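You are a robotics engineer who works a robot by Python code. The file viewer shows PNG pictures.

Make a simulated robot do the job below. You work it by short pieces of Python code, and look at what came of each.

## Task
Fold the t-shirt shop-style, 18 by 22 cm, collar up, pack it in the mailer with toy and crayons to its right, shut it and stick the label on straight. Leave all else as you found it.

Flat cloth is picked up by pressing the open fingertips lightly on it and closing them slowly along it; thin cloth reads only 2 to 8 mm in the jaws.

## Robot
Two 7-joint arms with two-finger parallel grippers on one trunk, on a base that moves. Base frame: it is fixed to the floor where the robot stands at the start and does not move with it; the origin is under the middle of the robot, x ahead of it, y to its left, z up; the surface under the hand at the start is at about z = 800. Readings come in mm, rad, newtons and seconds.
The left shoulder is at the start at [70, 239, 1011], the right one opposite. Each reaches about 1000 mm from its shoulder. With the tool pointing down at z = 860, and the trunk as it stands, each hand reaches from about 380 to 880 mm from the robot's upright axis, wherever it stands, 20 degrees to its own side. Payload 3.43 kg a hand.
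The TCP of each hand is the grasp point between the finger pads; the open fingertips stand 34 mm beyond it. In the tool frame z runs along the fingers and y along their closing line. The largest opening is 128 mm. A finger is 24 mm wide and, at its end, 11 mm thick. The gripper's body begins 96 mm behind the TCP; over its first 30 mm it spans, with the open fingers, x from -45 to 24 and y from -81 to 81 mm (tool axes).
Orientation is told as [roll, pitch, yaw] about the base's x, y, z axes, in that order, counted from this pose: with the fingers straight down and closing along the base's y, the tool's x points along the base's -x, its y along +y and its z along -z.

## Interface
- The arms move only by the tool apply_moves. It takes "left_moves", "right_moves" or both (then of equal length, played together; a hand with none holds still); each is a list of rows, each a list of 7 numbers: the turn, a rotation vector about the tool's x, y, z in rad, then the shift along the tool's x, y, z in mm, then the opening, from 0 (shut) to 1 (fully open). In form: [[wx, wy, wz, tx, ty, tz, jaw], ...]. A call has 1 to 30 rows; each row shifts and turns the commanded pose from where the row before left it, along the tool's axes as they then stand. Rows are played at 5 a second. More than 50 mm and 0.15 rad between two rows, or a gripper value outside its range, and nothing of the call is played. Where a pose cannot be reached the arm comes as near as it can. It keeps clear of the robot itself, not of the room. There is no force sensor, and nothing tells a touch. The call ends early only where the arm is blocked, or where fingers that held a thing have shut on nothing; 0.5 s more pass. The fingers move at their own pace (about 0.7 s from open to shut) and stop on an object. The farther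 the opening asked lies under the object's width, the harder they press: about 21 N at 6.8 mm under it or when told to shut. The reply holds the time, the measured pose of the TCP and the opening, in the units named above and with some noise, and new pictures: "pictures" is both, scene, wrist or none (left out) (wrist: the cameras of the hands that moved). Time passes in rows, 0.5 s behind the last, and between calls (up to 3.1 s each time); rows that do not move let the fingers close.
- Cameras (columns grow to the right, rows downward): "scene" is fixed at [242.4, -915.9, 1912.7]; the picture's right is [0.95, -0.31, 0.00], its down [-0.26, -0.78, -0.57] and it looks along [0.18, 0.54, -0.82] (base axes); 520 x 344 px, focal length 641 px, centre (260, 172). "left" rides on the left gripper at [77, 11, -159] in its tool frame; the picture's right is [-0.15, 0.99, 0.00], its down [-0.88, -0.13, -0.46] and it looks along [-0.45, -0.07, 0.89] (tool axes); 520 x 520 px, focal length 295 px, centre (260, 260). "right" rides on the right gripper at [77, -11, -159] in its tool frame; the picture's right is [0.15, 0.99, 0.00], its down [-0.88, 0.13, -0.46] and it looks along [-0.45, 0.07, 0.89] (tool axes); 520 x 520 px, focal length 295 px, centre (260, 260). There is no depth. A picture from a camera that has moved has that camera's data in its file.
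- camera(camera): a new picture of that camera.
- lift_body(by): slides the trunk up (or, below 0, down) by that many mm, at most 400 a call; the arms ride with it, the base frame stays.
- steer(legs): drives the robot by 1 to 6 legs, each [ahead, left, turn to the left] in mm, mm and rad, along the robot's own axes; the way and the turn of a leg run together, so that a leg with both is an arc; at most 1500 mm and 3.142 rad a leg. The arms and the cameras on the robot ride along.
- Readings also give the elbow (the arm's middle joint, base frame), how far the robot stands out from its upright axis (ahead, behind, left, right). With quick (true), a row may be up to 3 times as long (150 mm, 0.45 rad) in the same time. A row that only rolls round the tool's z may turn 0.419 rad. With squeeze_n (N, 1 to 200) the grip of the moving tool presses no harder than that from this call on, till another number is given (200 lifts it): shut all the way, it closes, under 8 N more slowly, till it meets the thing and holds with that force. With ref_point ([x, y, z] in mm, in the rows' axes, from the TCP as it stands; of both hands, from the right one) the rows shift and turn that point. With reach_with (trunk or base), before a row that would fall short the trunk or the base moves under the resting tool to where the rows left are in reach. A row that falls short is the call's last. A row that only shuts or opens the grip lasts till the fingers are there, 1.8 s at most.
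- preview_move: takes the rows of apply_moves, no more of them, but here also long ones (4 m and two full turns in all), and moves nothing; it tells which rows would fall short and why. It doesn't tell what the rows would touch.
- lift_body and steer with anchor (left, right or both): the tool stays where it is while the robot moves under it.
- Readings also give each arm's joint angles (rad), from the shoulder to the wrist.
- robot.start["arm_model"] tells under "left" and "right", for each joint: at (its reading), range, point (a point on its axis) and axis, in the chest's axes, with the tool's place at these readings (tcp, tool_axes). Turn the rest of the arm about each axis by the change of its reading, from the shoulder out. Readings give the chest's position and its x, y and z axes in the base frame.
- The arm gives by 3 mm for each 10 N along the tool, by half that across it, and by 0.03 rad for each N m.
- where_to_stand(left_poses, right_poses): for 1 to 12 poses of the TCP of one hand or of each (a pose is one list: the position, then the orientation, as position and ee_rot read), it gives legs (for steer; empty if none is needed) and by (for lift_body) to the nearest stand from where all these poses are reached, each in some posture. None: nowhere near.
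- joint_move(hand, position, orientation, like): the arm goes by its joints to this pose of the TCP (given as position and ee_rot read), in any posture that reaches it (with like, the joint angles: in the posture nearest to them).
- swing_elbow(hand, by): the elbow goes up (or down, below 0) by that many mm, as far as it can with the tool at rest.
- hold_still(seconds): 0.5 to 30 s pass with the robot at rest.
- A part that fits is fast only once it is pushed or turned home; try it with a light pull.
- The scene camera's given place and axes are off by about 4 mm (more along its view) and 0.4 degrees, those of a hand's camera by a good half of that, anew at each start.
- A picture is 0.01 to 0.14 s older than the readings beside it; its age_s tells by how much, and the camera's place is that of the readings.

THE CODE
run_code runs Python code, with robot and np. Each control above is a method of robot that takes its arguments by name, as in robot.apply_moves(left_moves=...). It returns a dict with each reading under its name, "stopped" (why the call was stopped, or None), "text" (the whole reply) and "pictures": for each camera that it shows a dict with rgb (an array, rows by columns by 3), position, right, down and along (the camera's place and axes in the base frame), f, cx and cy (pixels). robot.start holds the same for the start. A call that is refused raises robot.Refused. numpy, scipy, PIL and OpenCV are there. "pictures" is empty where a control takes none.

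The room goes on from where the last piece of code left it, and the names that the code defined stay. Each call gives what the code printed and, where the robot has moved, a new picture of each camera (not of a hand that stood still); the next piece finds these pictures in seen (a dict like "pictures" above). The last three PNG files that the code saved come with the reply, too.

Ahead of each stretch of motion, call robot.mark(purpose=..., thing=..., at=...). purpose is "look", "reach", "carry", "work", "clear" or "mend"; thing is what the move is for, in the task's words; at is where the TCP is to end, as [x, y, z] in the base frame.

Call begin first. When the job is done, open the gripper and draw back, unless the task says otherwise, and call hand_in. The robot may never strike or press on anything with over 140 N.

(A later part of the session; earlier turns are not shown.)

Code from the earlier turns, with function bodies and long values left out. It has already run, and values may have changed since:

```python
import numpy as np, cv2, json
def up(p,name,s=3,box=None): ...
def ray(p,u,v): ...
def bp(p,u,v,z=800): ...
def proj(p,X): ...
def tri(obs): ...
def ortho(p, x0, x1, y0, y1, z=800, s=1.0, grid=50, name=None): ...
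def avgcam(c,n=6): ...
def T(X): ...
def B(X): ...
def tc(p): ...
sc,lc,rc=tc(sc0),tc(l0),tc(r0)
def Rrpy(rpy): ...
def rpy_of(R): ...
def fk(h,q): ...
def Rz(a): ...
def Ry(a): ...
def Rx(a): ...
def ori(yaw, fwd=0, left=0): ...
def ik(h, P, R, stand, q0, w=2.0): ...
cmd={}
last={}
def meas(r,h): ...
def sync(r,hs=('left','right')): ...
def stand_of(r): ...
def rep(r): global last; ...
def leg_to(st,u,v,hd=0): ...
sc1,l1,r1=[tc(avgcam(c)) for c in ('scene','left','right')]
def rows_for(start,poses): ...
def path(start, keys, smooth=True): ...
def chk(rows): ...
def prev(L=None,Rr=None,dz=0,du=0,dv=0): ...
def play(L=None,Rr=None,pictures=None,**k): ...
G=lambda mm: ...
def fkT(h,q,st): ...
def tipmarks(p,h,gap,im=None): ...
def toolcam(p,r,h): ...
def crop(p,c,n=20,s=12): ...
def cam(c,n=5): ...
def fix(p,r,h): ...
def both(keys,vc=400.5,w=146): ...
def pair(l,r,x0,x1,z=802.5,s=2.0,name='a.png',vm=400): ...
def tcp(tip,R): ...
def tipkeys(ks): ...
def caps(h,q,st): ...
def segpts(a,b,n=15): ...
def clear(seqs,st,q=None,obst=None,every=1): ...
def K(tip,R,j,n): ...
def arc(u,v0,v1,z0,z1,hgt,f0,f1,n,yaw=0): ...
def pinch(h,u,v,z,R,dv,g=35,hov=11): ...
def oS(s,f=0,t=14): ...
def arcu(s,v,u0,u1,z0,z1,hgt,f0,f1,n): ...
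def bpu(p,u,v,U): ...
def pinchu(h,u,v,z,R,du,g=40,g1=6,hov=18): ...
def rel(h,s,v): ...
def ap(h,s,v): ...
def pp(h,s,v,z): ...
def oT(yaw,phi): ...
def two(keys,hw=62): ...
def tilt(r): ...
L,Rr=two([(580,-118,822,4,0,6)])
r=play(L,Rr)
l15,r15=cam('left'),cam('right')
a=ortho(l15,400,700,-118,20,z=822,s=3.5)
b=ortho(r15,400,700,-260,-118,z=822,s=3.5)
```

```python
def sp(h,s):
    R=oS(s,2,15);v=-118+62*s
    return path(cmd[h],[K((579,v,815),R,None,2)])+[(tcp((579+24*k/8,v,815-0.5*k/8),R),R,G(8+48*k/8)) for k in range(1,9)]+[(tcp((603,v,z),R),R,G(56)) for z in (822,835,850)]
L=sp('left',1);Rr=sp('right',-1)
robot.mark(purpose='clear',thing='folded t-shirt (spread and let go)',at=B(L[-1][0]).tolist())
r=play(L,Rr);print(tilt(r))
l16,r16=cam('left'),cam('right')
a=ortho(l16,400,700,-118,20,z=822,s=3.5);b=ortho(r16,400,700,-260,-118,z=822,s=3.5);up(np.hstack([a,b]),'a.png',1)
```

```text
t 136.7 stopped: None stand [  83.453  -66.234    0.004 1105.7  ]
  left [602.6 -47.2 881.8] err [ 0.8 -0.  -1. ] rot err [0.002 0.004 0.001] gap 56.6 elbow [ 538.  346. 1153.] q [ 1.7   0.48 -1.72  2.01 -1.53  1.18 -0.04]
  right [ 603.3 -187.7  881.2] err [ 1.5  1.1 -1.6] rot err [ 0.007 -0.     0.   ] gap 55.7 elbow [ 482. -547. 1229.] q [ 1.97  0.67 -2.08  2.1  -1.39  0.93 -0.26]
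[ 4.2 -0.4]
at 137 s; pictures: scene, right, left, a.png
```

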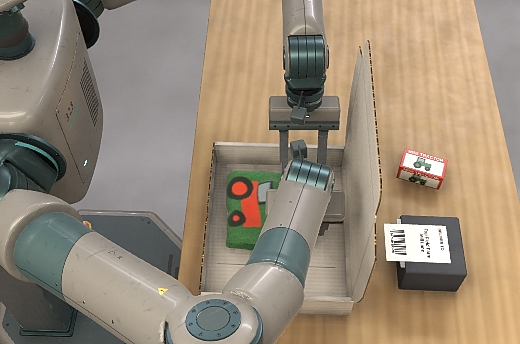

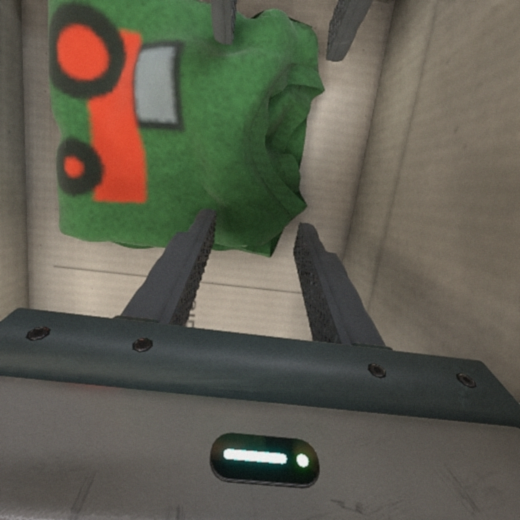

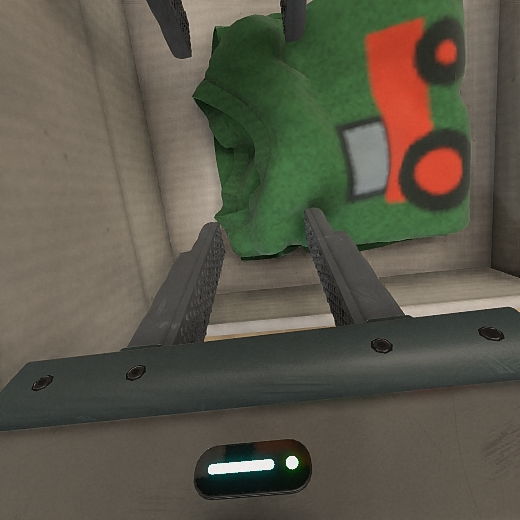

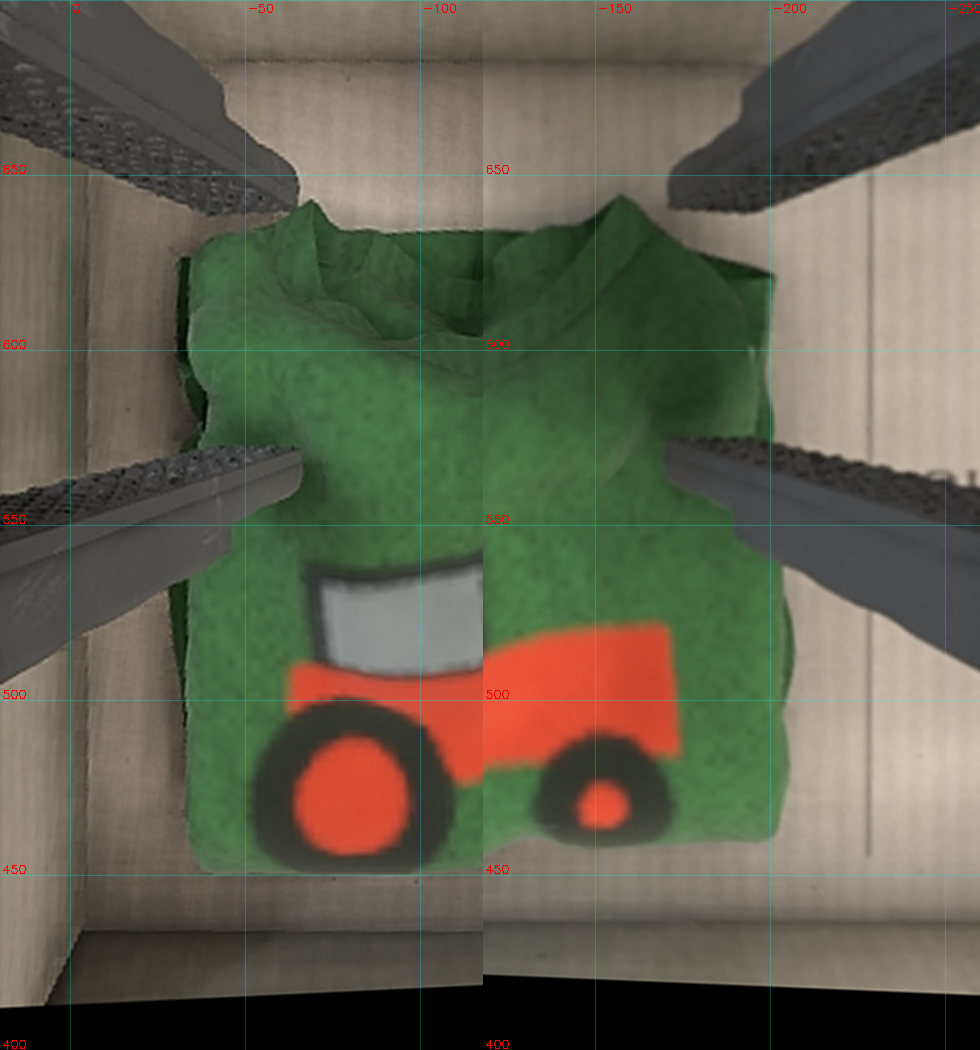

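```python
up(np.hstack([l16['rgb'][0:280,170:490],r16['rgb'][0:280,30:350]]),'a.png',3)
print('neck R',tri([(l16,192,97),(r16,307,206)]),'neck L',tri([(l16,214,217),(r16,325,89)]))
print('hem R corner',tri([(l16,214,26),(r16,271,257)]))
```

```text
neck R (array([ 644.277, -157.358,  822.844]), [array([ 0.4, -0.1]), array([0.4, 0. ])]) neck L (array([645.907, -68.769, 810.584]), [array([-0.2,  0. ]), array([-0.2, -0. ])])
hem R corner (array([ 622.027, -202.087,  817.412]), [array([-0.3,  0. ]), array([-0.2, -0.1])])
at 137 s; pictures: a.png
```

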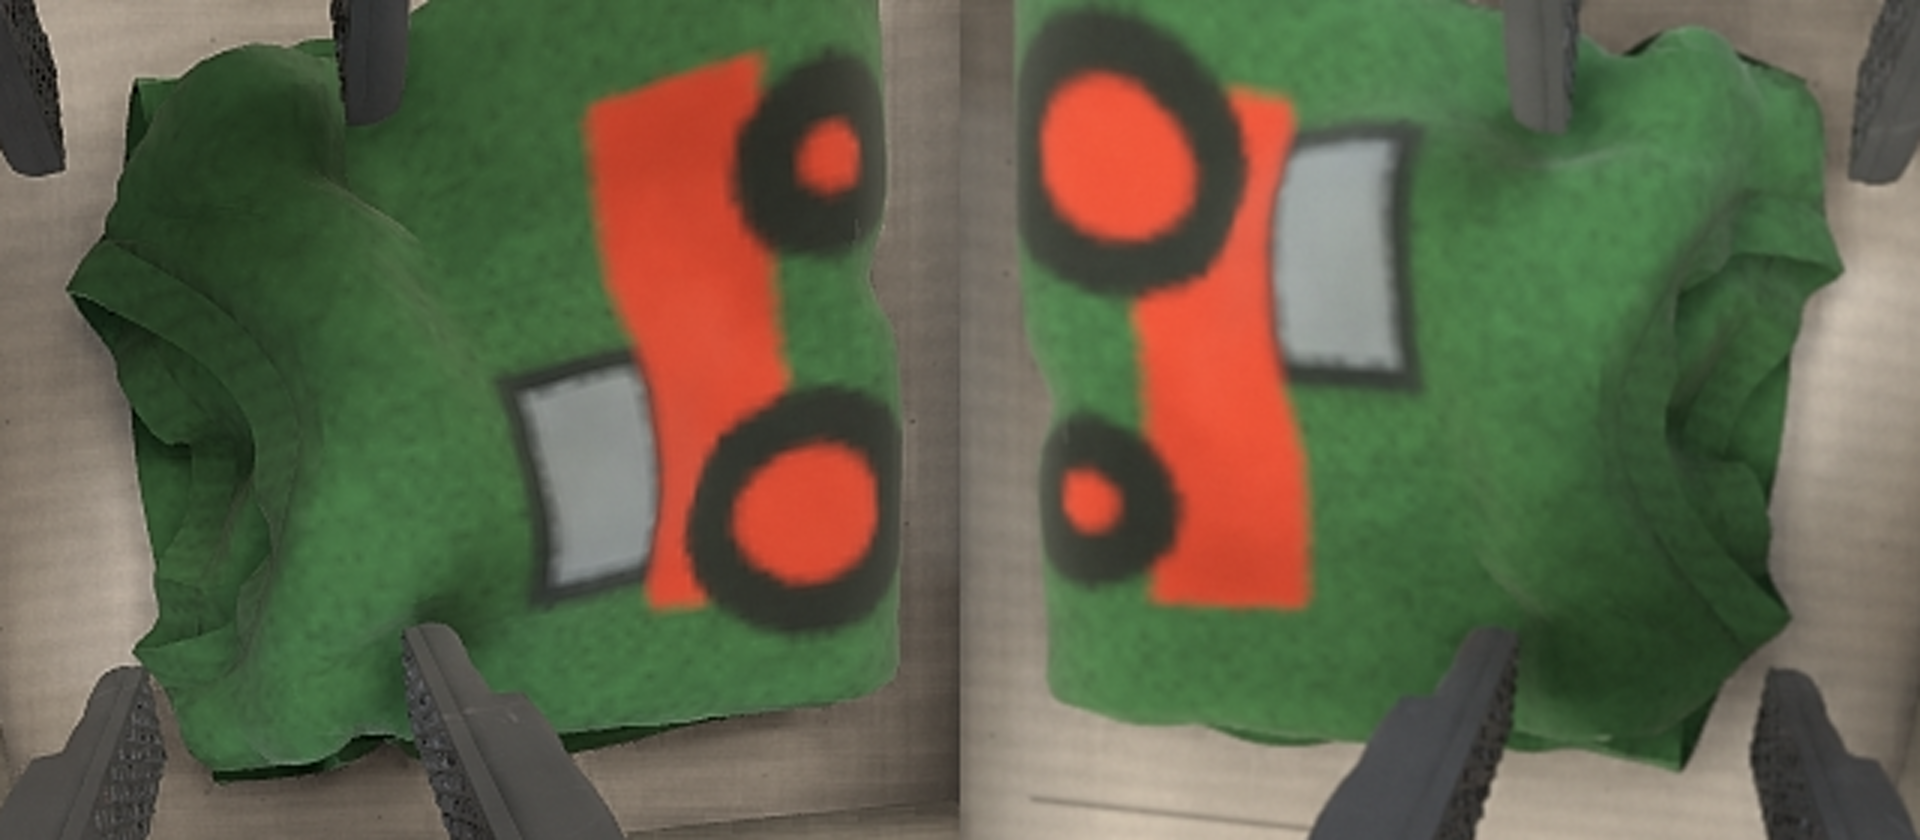

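```python
def sm(h,s):
    R=oS(s,-0.5,15);v=lambda w:-118+w*s
    return path(cmd[h],[K((561,v(61),858),R,G(76),4),K((562,v(61),836),R,G(78),2),K((567,v(62),820),R,G(88),3),K((571,v(63),812),R,G(96),3),K((584,v(66),811.5),R,G(122),6),K((584,v(66),826),R,G(122),2),K((584,v(66),870),R,G(122),3)],smooth=False)
L=sm('left',1);Rr=sm('right',-1)
prev(L,Rr)
robot.mark(purpose='mend',thing='folded t-shirt (smooth out the hump)',at=B(L[-6][0]).tolist())
r=play(L,Rr);print(tilt(r))
l17,r17=cam('left'),cam('right')
a=ortho(l17,400,700,-118,20,z=822,s=3.5);b=ortho(r17,400,700,-260,-118,z=822,s=3.5);up(np.hstack([a,b]),'a.png',1)
up(np.hstack([l17['rgb'][0:280,130:450],r17['rgb'][0:280,70:390]]),'b.png',3)
```

```text
{'left_moves': (23, (np.float64(14.7), np.float64(0.011))), 'right_moves': (23, (np.float64(14.7), np.float64(0.011)))} every row is in reach
t 141.8 stopped: None stand [  83.453  -66.234    0.004 1104.9  ]
  left [585.9 -42.9 901.3] err [ 1.6  0.3 -1.5] rot err [-0.002  0.005  0.   ] gap 121.6 elbow [ 535.  352. 1161.] q [ 1.72  0.5  -1.69  2.04 -1.44  1.21 -0.06]
  right [ 585.6 -191.3  901.3] err [ 1.3  1.5 -1.5] rot err [ 0.002  0.003 -0.003] gap 121.6 elbow [ 473. -555. 1237.] q [ 2.    0.69 -2.06  2.12 -1.3   0.98 -0.29]
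[ 4.3 -0.4]
at 142 s; pictures: scene, right, left, a.png, b.png
```

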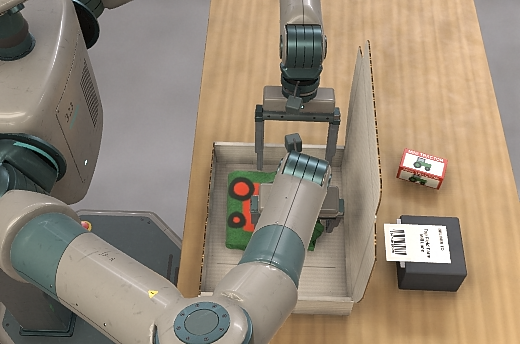

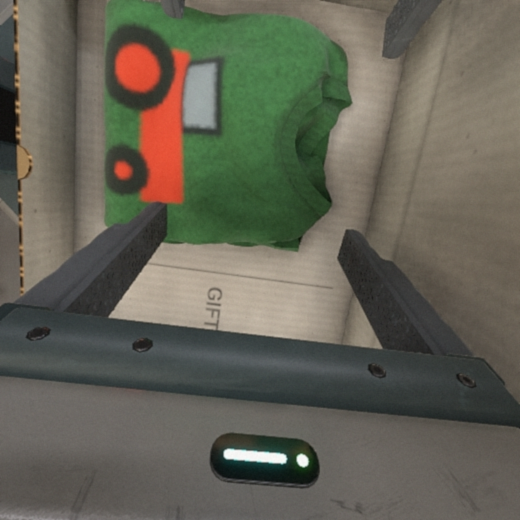

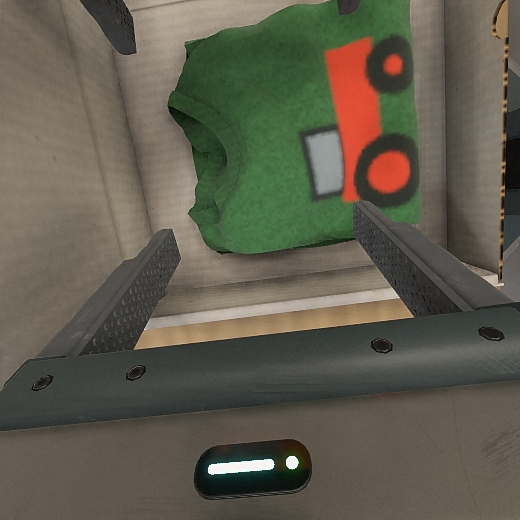

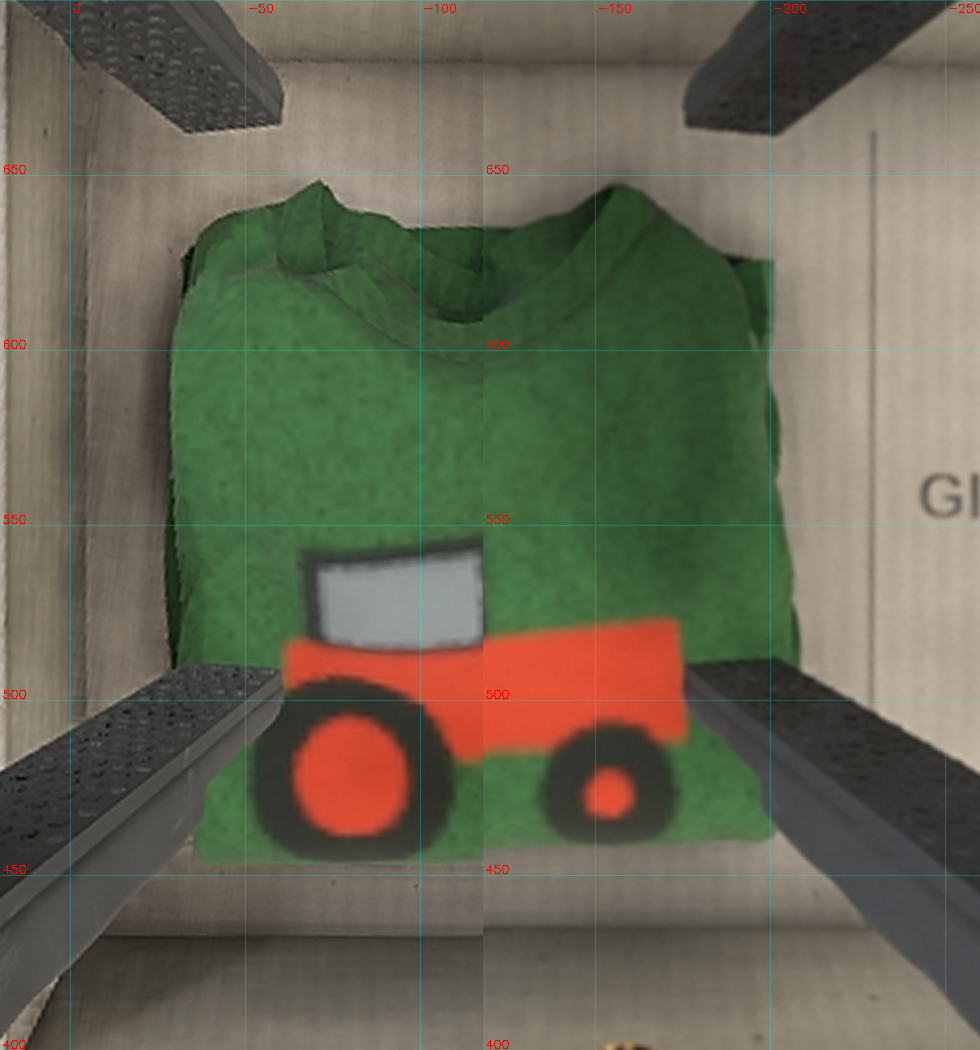

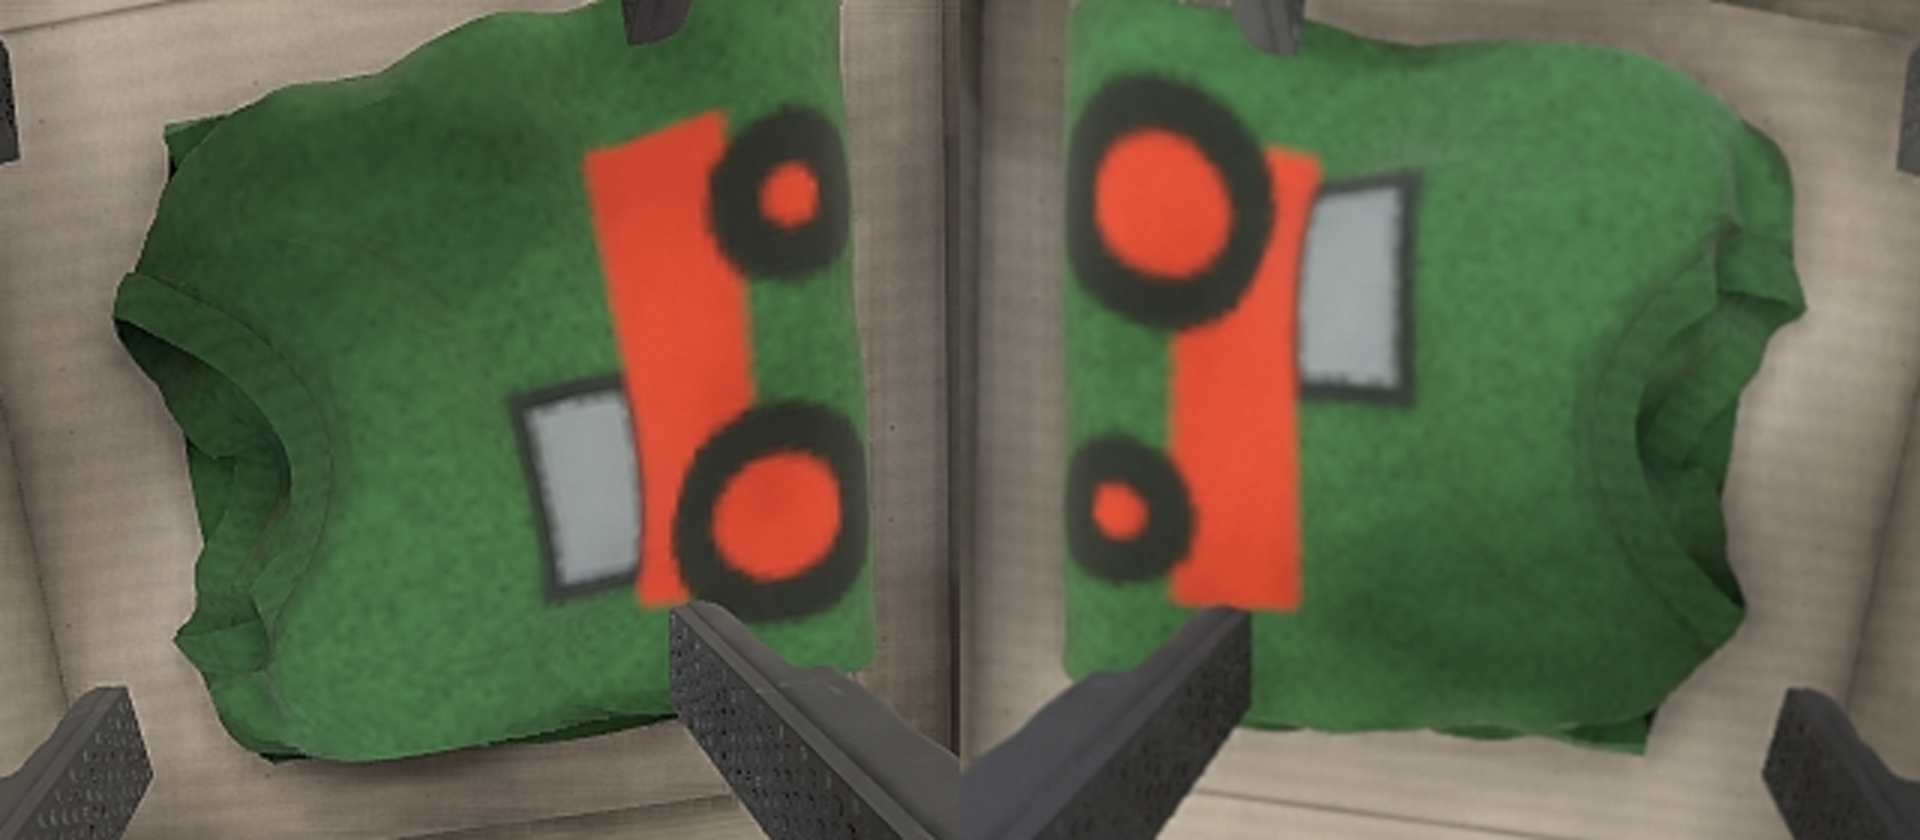

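```python
from scipy.ndimage import uniform_filter, gaussian_filter
def sweep(pa,pb,x0,x1,y0,y1,zs,s=1.5,win=17):
    best=None;sc_=[]
    for z in zs:
        a=ortho(pa,x0,x1,y0,y1,z=z,s=s,grid=0).astype(float).mean(2);b=ortho(pb,x0,x1,y0,y1,z=z,s=s,grid=0).astype(float).mean(2)
        a=gaussian_filter(a,1.2)-gaussian_filter(a,6);b=gaussian_filter(b,1.0)-gaussian_filter(b,6)
        n=gaussian_filter(a*b,win/3)/np.sqrt(gaussian_filter(a*a,win/3)*gaussian_filter(b*b,win/3)+1e-6);sc_.append(n)
    sc_=np.array(sc_);return np.array(zs)[sc_.argmax(0)],sc_.max(0)
def show(Z,C,x0,x1,y0,y1,s=1.5,step=10,stepv=15):
    vs=np.arange(y1-5,y0,-stepv);print('u\\v ',' '.join('%4d'%v for v in vs))
    for u in np.arange(x1-5,x0,-step):
        print('%4d'%u,' '.join(('%4d'%(Z[int((x1-u)*s),int((y1-v)*s)]-800) if C[int((x1-u)*s),int((y1-v)*s)]>.45 else '   .') for v in vs))
l17,r17=cam('left',8),cam('right',8)
Z,C=sweep(l17,r17,440,670,-215,-20,np.arange(798,885,2.));show(Z,C,440,670,-215,-20)
```

```text
u\v   -25  -40  -55  -70  -85 -100 -115 -130 -145 -160 -175 -190 -205
 665   -2   42   -2   70   56   70   72   72   70   66   74   48   12
 655    2    2    4    4    2   84    2   84   84   76   72   64   26
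 645   22   12   72    6    4    6    4   12    8   22   74   68    6
 635   22   12   16   12   10    8   14   14   22   22   16   18   12
 625    8   12   22   24   28   12   50   20   24   24   20   18   14
 615    8    .   34   34   30   24   24   30   30   28   30   20   18
 605   14    .   38   38   36   32   32   32   34   36   36   22   20
 595    .   60   38   38   40   40   36   36   38   38   38   28   30
 585   16   56   38   42   42   44   44   42   42    .   40    .   22
 575   52   54   36   42   44   46   46   44   42   36   38   72   18
 565   14   52   34    .   46   48   46    .   40   36   38   22   26
 555   14   50    .   42   70   74   40   36   34   38   38   34   32
 545    8    .   66   38   50   68   38   34   36   38   40   34   30
 535    4    .    .   34   42   48   38   38   74   50   34    .    .
 525    4    .    .   30   18   22   36   64   64   46   28    .    .
 515    8    .   24   24   -2    .   44   52   44   34   28    .    .
 505    .    .   40   36   12   20   30   46   42   26   32    .    .
 495    .    .   36   34   10   22   24   30   40    6   32    .    .
 485    .    .   30   30   24   28   84   -2   38   26   34   46    .
 475    .    .   30   28   30   34   34   64   34   38   38    .    .
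 465    .    .   24   20   58   48   46   48   26   52   46    .    .
 455    .    .   14   10   40   32   28   28   32   34   30   26    .
 445    .    .   24   -2   34   34   34   34   74   34   30    8    .
at 142 s; pictures: none, as the robot has not moved
```

```python
def st1(h,s):
    v=lambda w:-118+w*s
    return path(cmd[h],[K((520,v(61),866),oS(s,3,15),G(20),4),K((508,v(60),840),oS(s,3,15),0,2),K((514,v(60),818),oS(s,4,15),0,2),K((550,v(60),816.5),oS(s,9,15),0,4),K((590,v(61),816.5),oS(s,16,15),0,5)],smooth=False)
L=st1('left',1);Rr=st1('right',-1)
prev(L,Rr);q=clear({'left':L,'right':Rr},stand_of(last),every=3)
robot.mark(purpose='mend',thing='folded t-shirt (smooth out the hump)',at=B(L[-1][0]).tolist())
r=play(L,Rr);print(tilt(r))
l18,r18=cam('left'),cam('right')
a=ortho(l18,400,700,-118,20,z=822,s=3.5);b=ortho(r18,400,700,-260,-118,z=822,s=3.5);up(np.hstack([a,b]),'a.png',1)
```

```text
{'left_moves': (17, (np.float64(16.6), np.float64(0.024))), 'right_moves': (17, (np.float64(16.6), np.float64(0.024)))} every row is in reach
0 arms 33.0 ('cam', 'cam') obst 30.0 ('right', 'body') ik [0. 0.] elb [ 537.  352. 1163.] [ 471. -558. 1240.]
3 arms 25.0 ('cam', 'cam') obst 86.0 ('left', 'body') ik [0. 0.] elb [ 538.  347. 1169.] [ 464. -561. 1248.]
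6 arms 23.0 ('cam', 'cam') obst 96.0 ('left', 'body') ik [0. 0.] elb [ 543.  342. 1144.] [ 477. -557. 1225.]
9 arms 22.0 ('cam', 'cam') obst 84.0 ('left', 'body') ik [0. 0.] elb [ 544.  341. 1136.] [ 482. -555. 1216.]
12 arms 21.0 ('cam', 'cam') obst 69.0 ('left', 'body') ik [0. 0.] elb [ 544.  341. 1136.] [ 484. -554. 1213.]
15 arms 20.0 ('cam', 'cam') obst 57.0 ('left', 'body') ik [0. 0.] elb [ 545.  340. 1135.] [ 486. -553. 1209.]
16 arms 20.0 ('cam', 'cam') obst 54.0 ('left', 'body') ik [0. 0.] elb [ 545.  340. 1135.] [ 486. -553. 1207.]
t 145.8 stopped: None stand [  82.437  -66.07     0.004 1105.4  ]
  left [581.5 -48.1 848.2] err [0.8 0.4 0.1] rot err [-0.     0.005 -0.002] gap 0.0 elbow [ 542.  341. 1138.] q [ 1.67  0.47 -1.8   2.23 -1.96  1.18  0.32]
  right [ 581.7 -184.9  847.7] err [ 1.   2.5 -0.4] rot err [0.003 0.003 0.001] gap 0.0 elbow [ 487. -549. 1213.] q [ 1.93  0.67 -2.14  2.33 -1.96  0.91  0.25]
[ 3.3 -0.3]
at 146 s; pictures: scene, right, left, a.png
```

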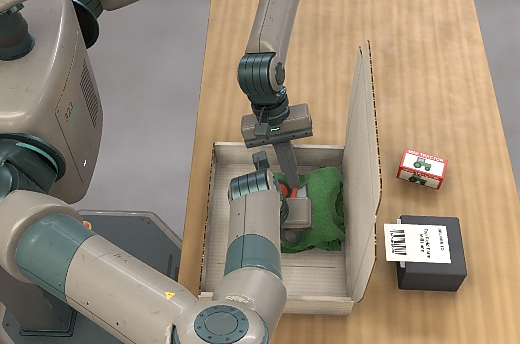

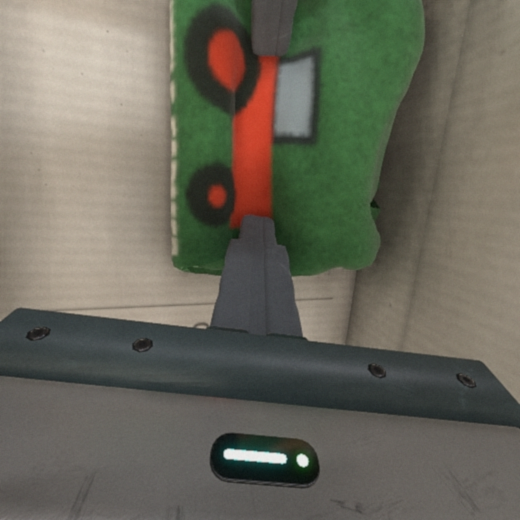

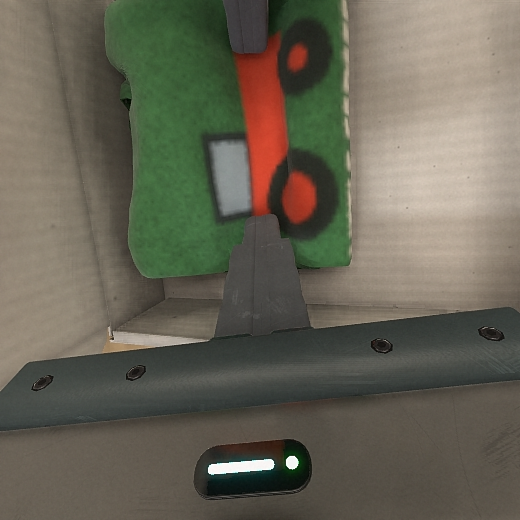

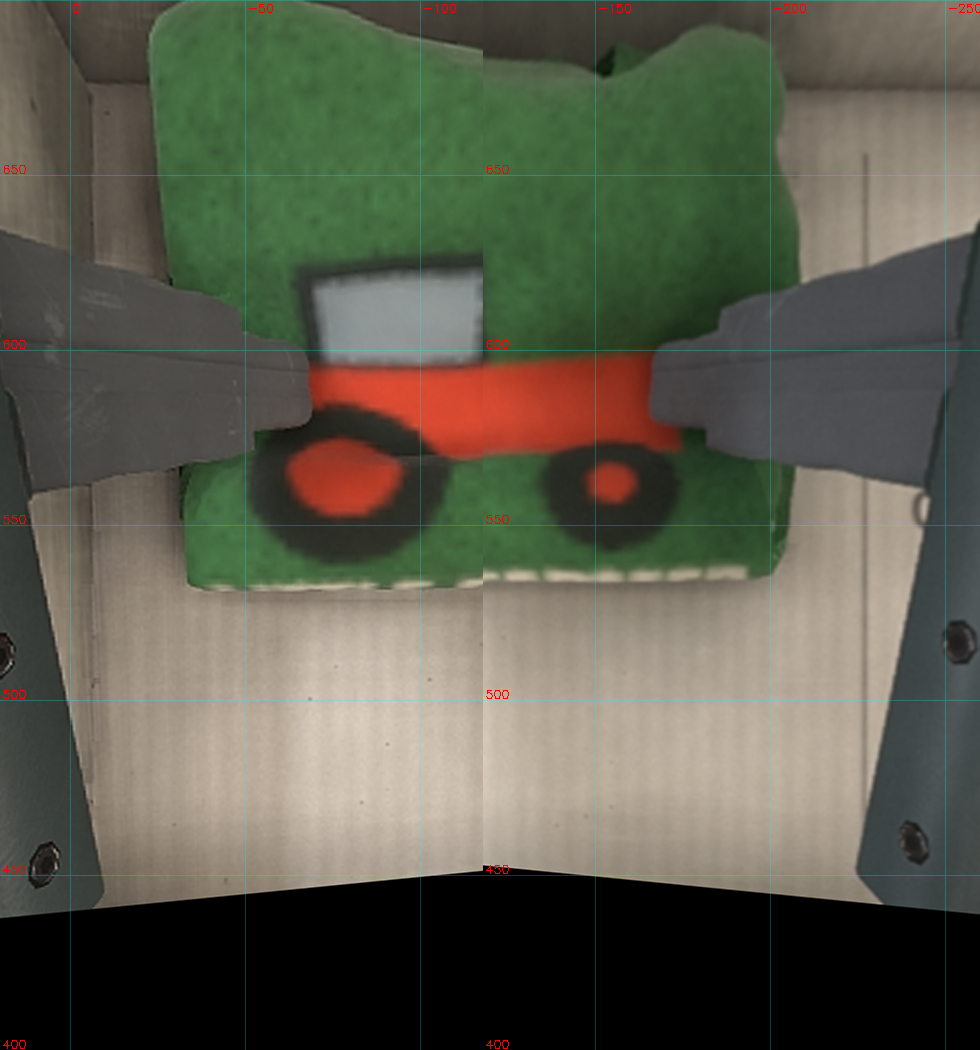

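```python
def st2(h,s):
    v=lambda w:-118+w*s
    return path(cmd[h],[K((550,v(61),816.5),oS(s,8,15),0,5),K((496,v(61),816),oS(s,0,15),0,7)],smooth=False)
L=st2('left',1);Rr=st2('right',-1)
prev(L,Rr)
robot.mark(purpose='mend',thing='folded t-shirt (draw back from the wall)',at=B(L[-1][0]).tolist())
r=play(L,Rr);print(tilt(r))
l18,r18,sc18=cam('left'),cam('right'),cam('scene')
a=ortho(l18,400,700,-118,20,z=822,s=3.5);b=ortho(r18,400,700,-260,-118,z=822,s=3.5);up(np.hstack([a,b]),'a.png',1)
up(sc18,'b.png',8,(200,140,360,280))
```

```text
{'left_moves': (12, (np.float64(7.1), np.float64(0.028))), 'right_moves': (12, (np.float64(7.1), np.float64(0.028)))} every row is in reach
t 148.8 stopped: None stand [  83.137  -66.242    0.004 1105.8  ]
  left [497.7 -47.9 848.3] err [ 1.7  0.3 -0.5] rot err [0.005 0.002 0.003] gap 0.0 elbow [ 542.  342. 1136.] q [ 1.66  0.47 -1.76  2.3  -1.68  1.16  0.26]
  right [ 497.6 -186.3  848.3] err [ 1.6  1.5 -0.5] rot err [0.003 0.002 0.001] gap 0.0 elbow [ 480. -554. 1222.] q [ 1.96  0.68 -2.15  2.4  -1.62  0.87  0.08]
[ 3.9 -0.5]
at 149 s; pictures: scene, right, left, a.png, b.png
```

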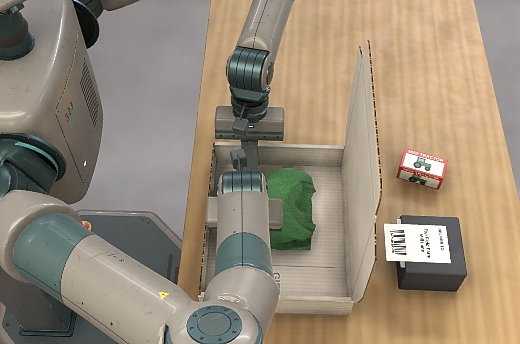

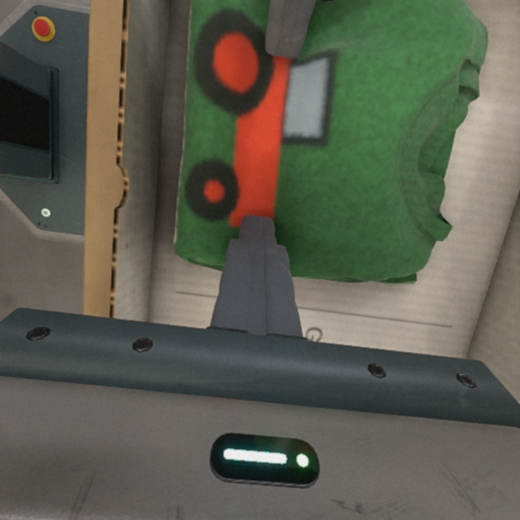

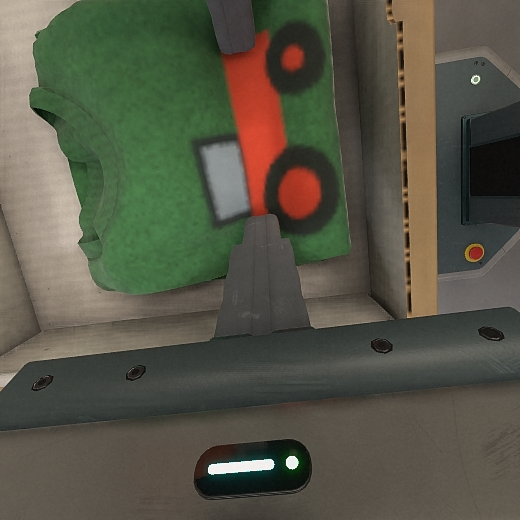

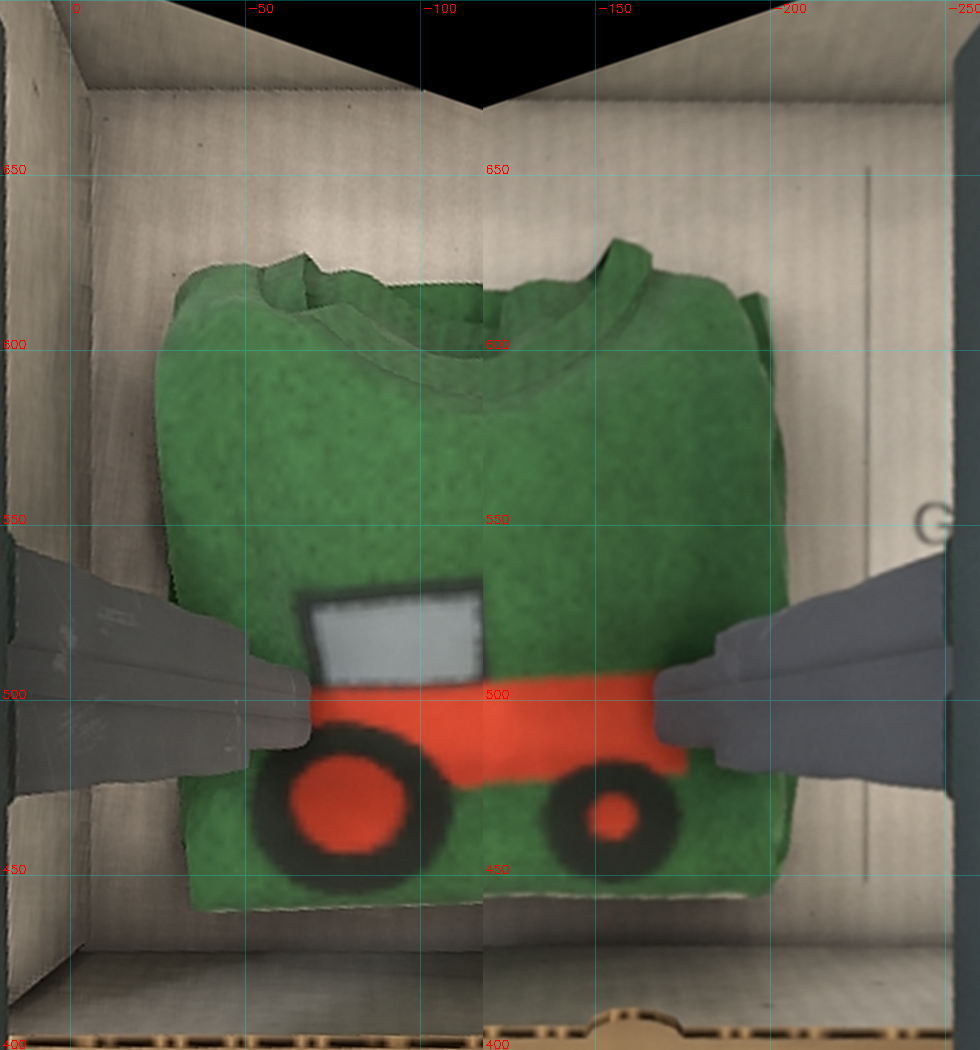

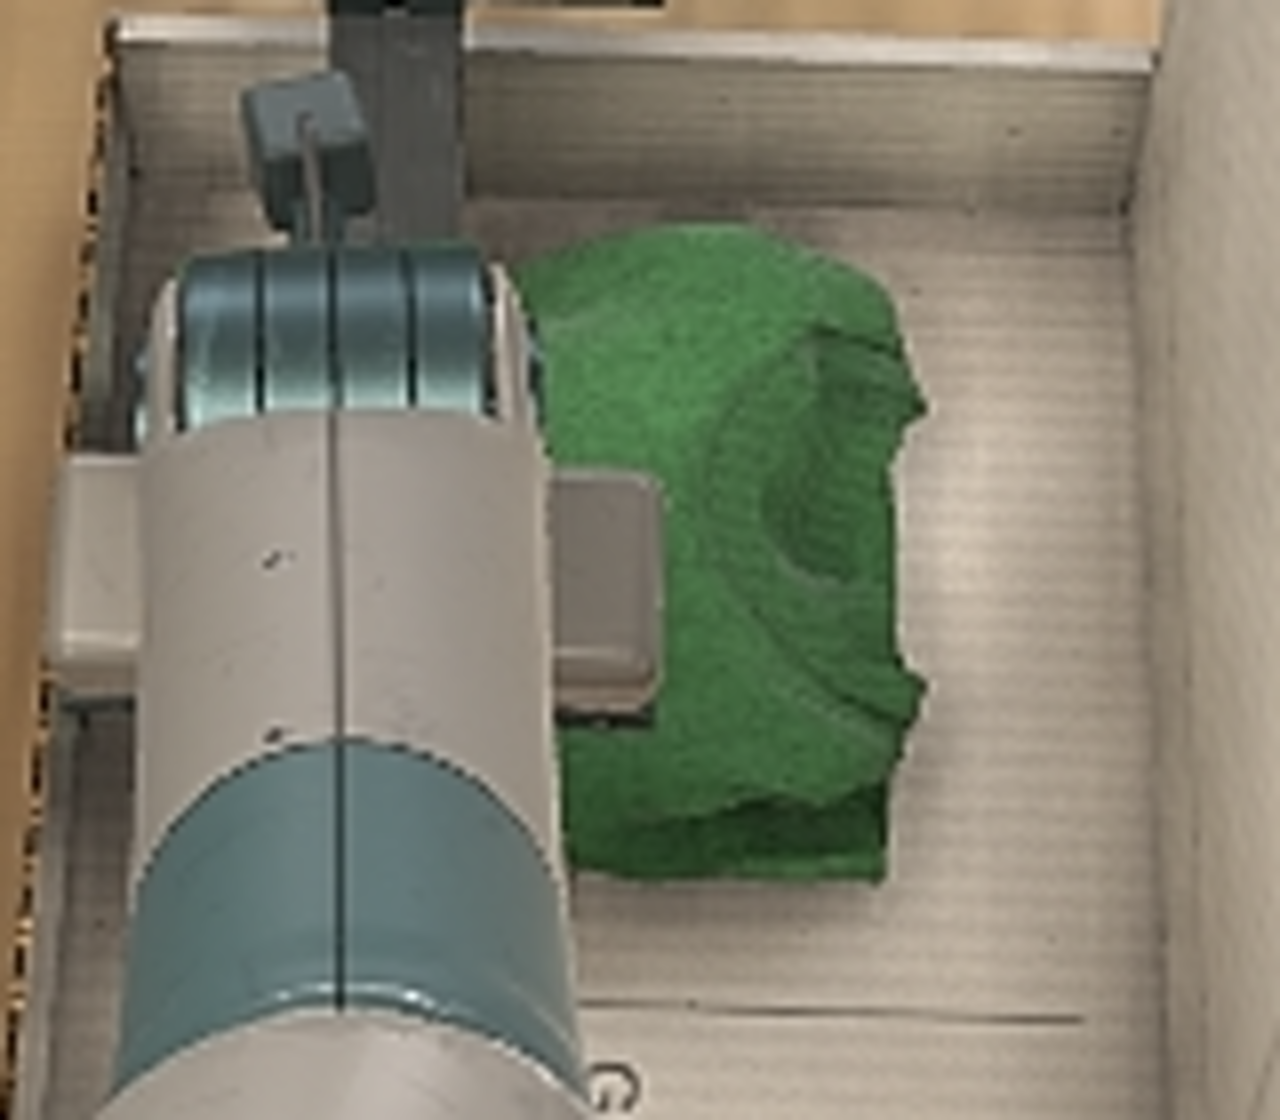

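```python
def st3(h,s):
    v=lambda w:-118+w*s
    return path(cmd[h],[K((498,v(61),850),oS(s,0,15),0,3),K((530,v(61),872),oS(s,0,15),0,3),K((572,v(61),875),oS(s,0,15),0,3)])
L=st3('left',1);Rr=st3('right',-1)
robot.mark(purpose='mend',thing='folded t-shirt (over the hump)',at=B(L[-1][0]).tolist())
r=play(L,Rr);print(tilt(r))
l19,r19,sc19=cam('left',8),cam('right',8),cam('scene')
a=ortho(l19,400,700,-118,20,z=825,s=3.5);b=ortho(r19,400,700,-260,-118,z=825,s=3.5);up(np.hstack([a,b]),'a.png',1)
up(np.hstack([l19['rgb'][0:280,130:450],r19['rgb'][0:280,70:390]]),'b.png',3)
Z,C=sweep(l19,r19,430,660,-215,-20,np.arange(798,870,2.));show(Z,C,430,660,-215,-20)
```

```text
t 151.0 stopped: None stand [  83.513  -66.106    0.004 1106.6  ]
  left [573.2 -47.9 906.9] err [ 1.2  0.3 -0.9] rot err [0.005 0.005 0.001] gap 0.0 elbow [ 536.  347. 1169.] q [ 1.74  0.49 -1.69  2.07 -1.46  1.21 -0.  ]
  right [ 573.4 -186.   906.5] err [ 1.4  1.8 -1.3] rot err [0.003 0.005 0.002] gap 0.0 elbow [ 472. -551. 1248.] q [ 2.03  0.68 -2.08  2.16 -1.31  0.96 -0.25]
[ 4.2 -0.3]
u\v   -25  -40  -55  -70  -85 -100 -115 -130 -145 -160 -175 -190 -205
 655   26    0   66   66   68   68   68   68   68   68   68    6    8
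 645   -2    0    0    2    2    2    4    2    4    8    6    6    8
 635   42    2    8    6    4    0    2    4   10   26   32   10    8
 625   16   20   14    8    8    6    8   16   10   26   18   20   16
 615   18   20   20   18   14   10   68   18   24   26   22   22   18
 605    .    .   26   60   28   12   12   68   28   28   36   26    .
 595    .    .   38   36   34   32   32   32   34    .   40    .    .
 585    .    .   56   38   38   36   36   36   36   42    .    .   46
 575    6   52   62   38   40   42   42   42   42   42    .   34    .
 565    .    .    2   40   40   46   44   44   42   42    .    .    .
 555    .    .    .   38   44   46   44   44   40   38   40    .    .
 545   14    .   34    .   44   68   42    .   36   36   38   36   32
 535   12    .    .   38   64   68   36   34   34   38   40   36   34
 525    4   68    .   36   52   64   36   34   36   36    .   36   32
 515    4   12    .   32   34   36   36   68   68   28   28    .   28
 505    4    .    .   26   -2    .   36   66   60   40   26   28   20
 495   10   64   22   42   20   28   40   58   50   20   26    .   18
 485   12   20   28   36    6   16   24   40   46   12   28   28   18
 475   14   52   28   32   12   24   22   16   40   28   30   26   16
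 465   10   46   28   28   32   32   34   36   36   32   34   20   20
 455    8   42   24   22    .   34   68   32   30   36   36    .   20
 445    .   56   16   14    .   52   52    .   16    .    .    .    .
 435    .    .   40    4   46   44   44   60   44   44   46    .    .
at 151 s; pictures: scene, right, left, a.png, b.png
```

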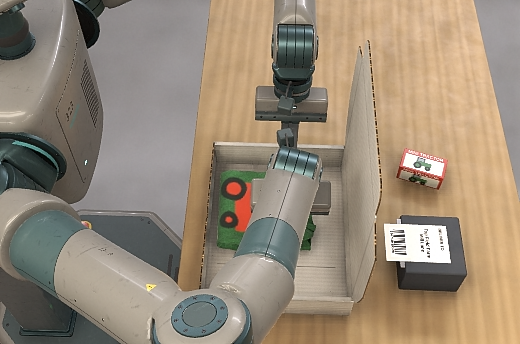

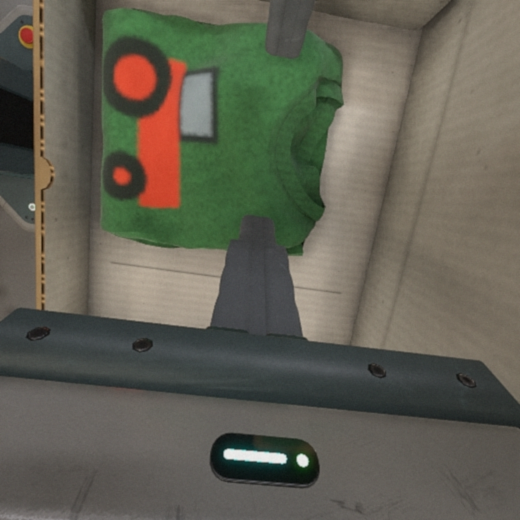

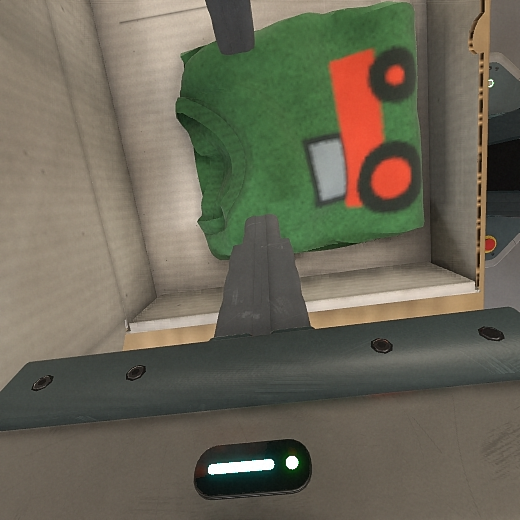

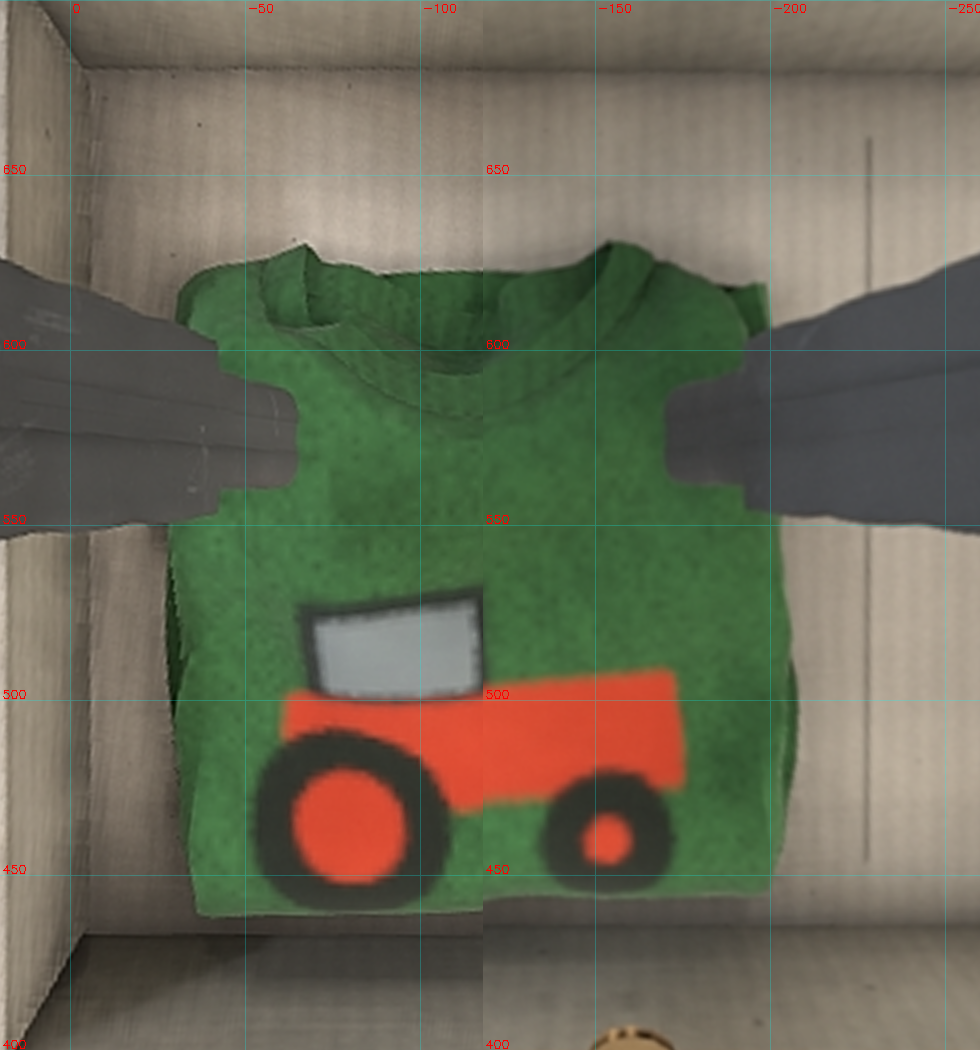

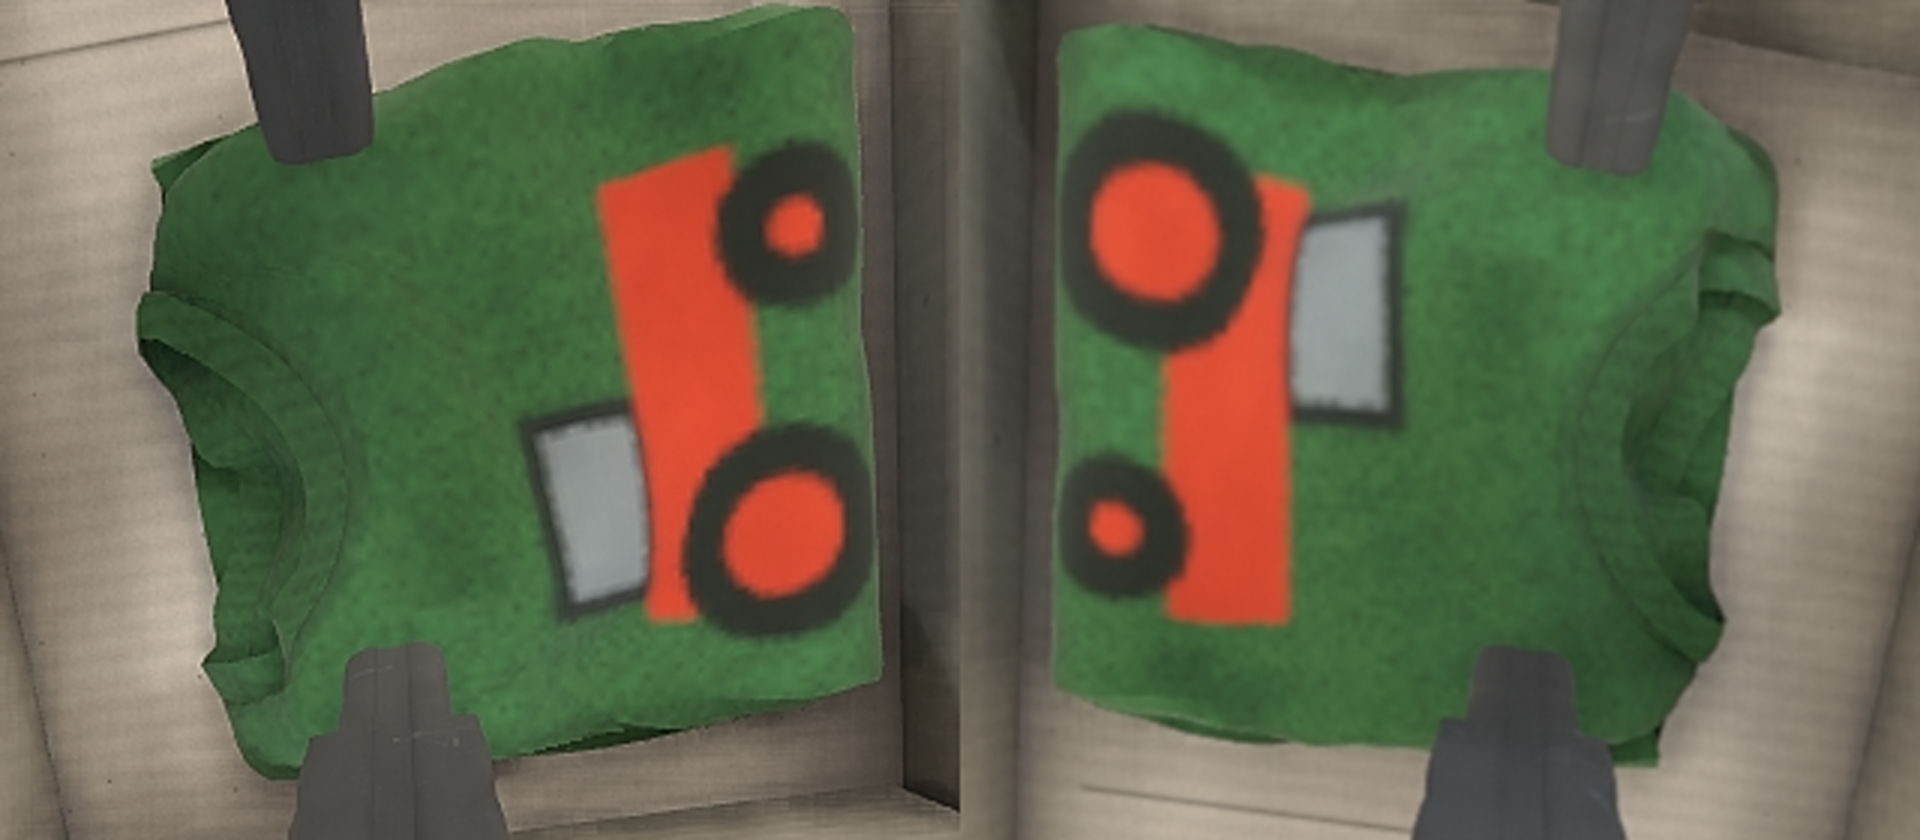

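```python
def sm2(h,s):
    R=oS(s,-2.2,15);v=lambda w:-118+w*s
    return path(cmd[h],[K((553,v(60),862),R,G(98),4),K((553,v(60),830),R,G(100),3),K((553,v(60),813.5),R,G(100),3),K((553,v(60),813),R,G(100),1),K((567,v(62),813),R,1.0,7)],smooth=False)
L=sm2('left',1);Rr=sm2('right',-1)
robot.mark(purpose='mend',thing='folded t-shirt (pull out the hump)',at=B(L[-1][0]).tolist())
r=play(L,Rr);print(tilt(r))
l20,r20,sc20=cam('left'),cam('right'),cam('scene')
a=ortho(l20,400,700,-118,20,z=815,s=3.5);b=ortho(r20,400,700,-260,-118,z=815,s=3.5);up(np.hstack([a,b]),'a.png',1)
up(np.hstack([l20['rgb'][0:300,110:470],r20['rgb'][0:300,50:410]]),'b.png',2.6)
```

```text
t 155.1 stopped: None stand [  82.249  -66.138    0.004 1106.2  ]
  left [568.8 -47.4 847.5] err [ 0.5 -0.2  1.7] rot err [-0.005 -0.001  0.   ] gap 127.0 elbow [ 540.  348. 1130.] q [ 1.65  0.49 -1.75  2.06 -1.54  1.15 -0.02]
  right [ 569.5 -187.1  845.3] err [ 1.2  1.7 -0.5] rot err [ 0.001  0.003 -0.006] gap 128.0 elbow [ 490. -546. 1211.] q [ 1.92  0.66 -2.12  2.14 -1.41  0.9  -0.23]
[ 3.1 -0.4]
at 155 s; pictures: scene, right, left, a.png, b.png
```

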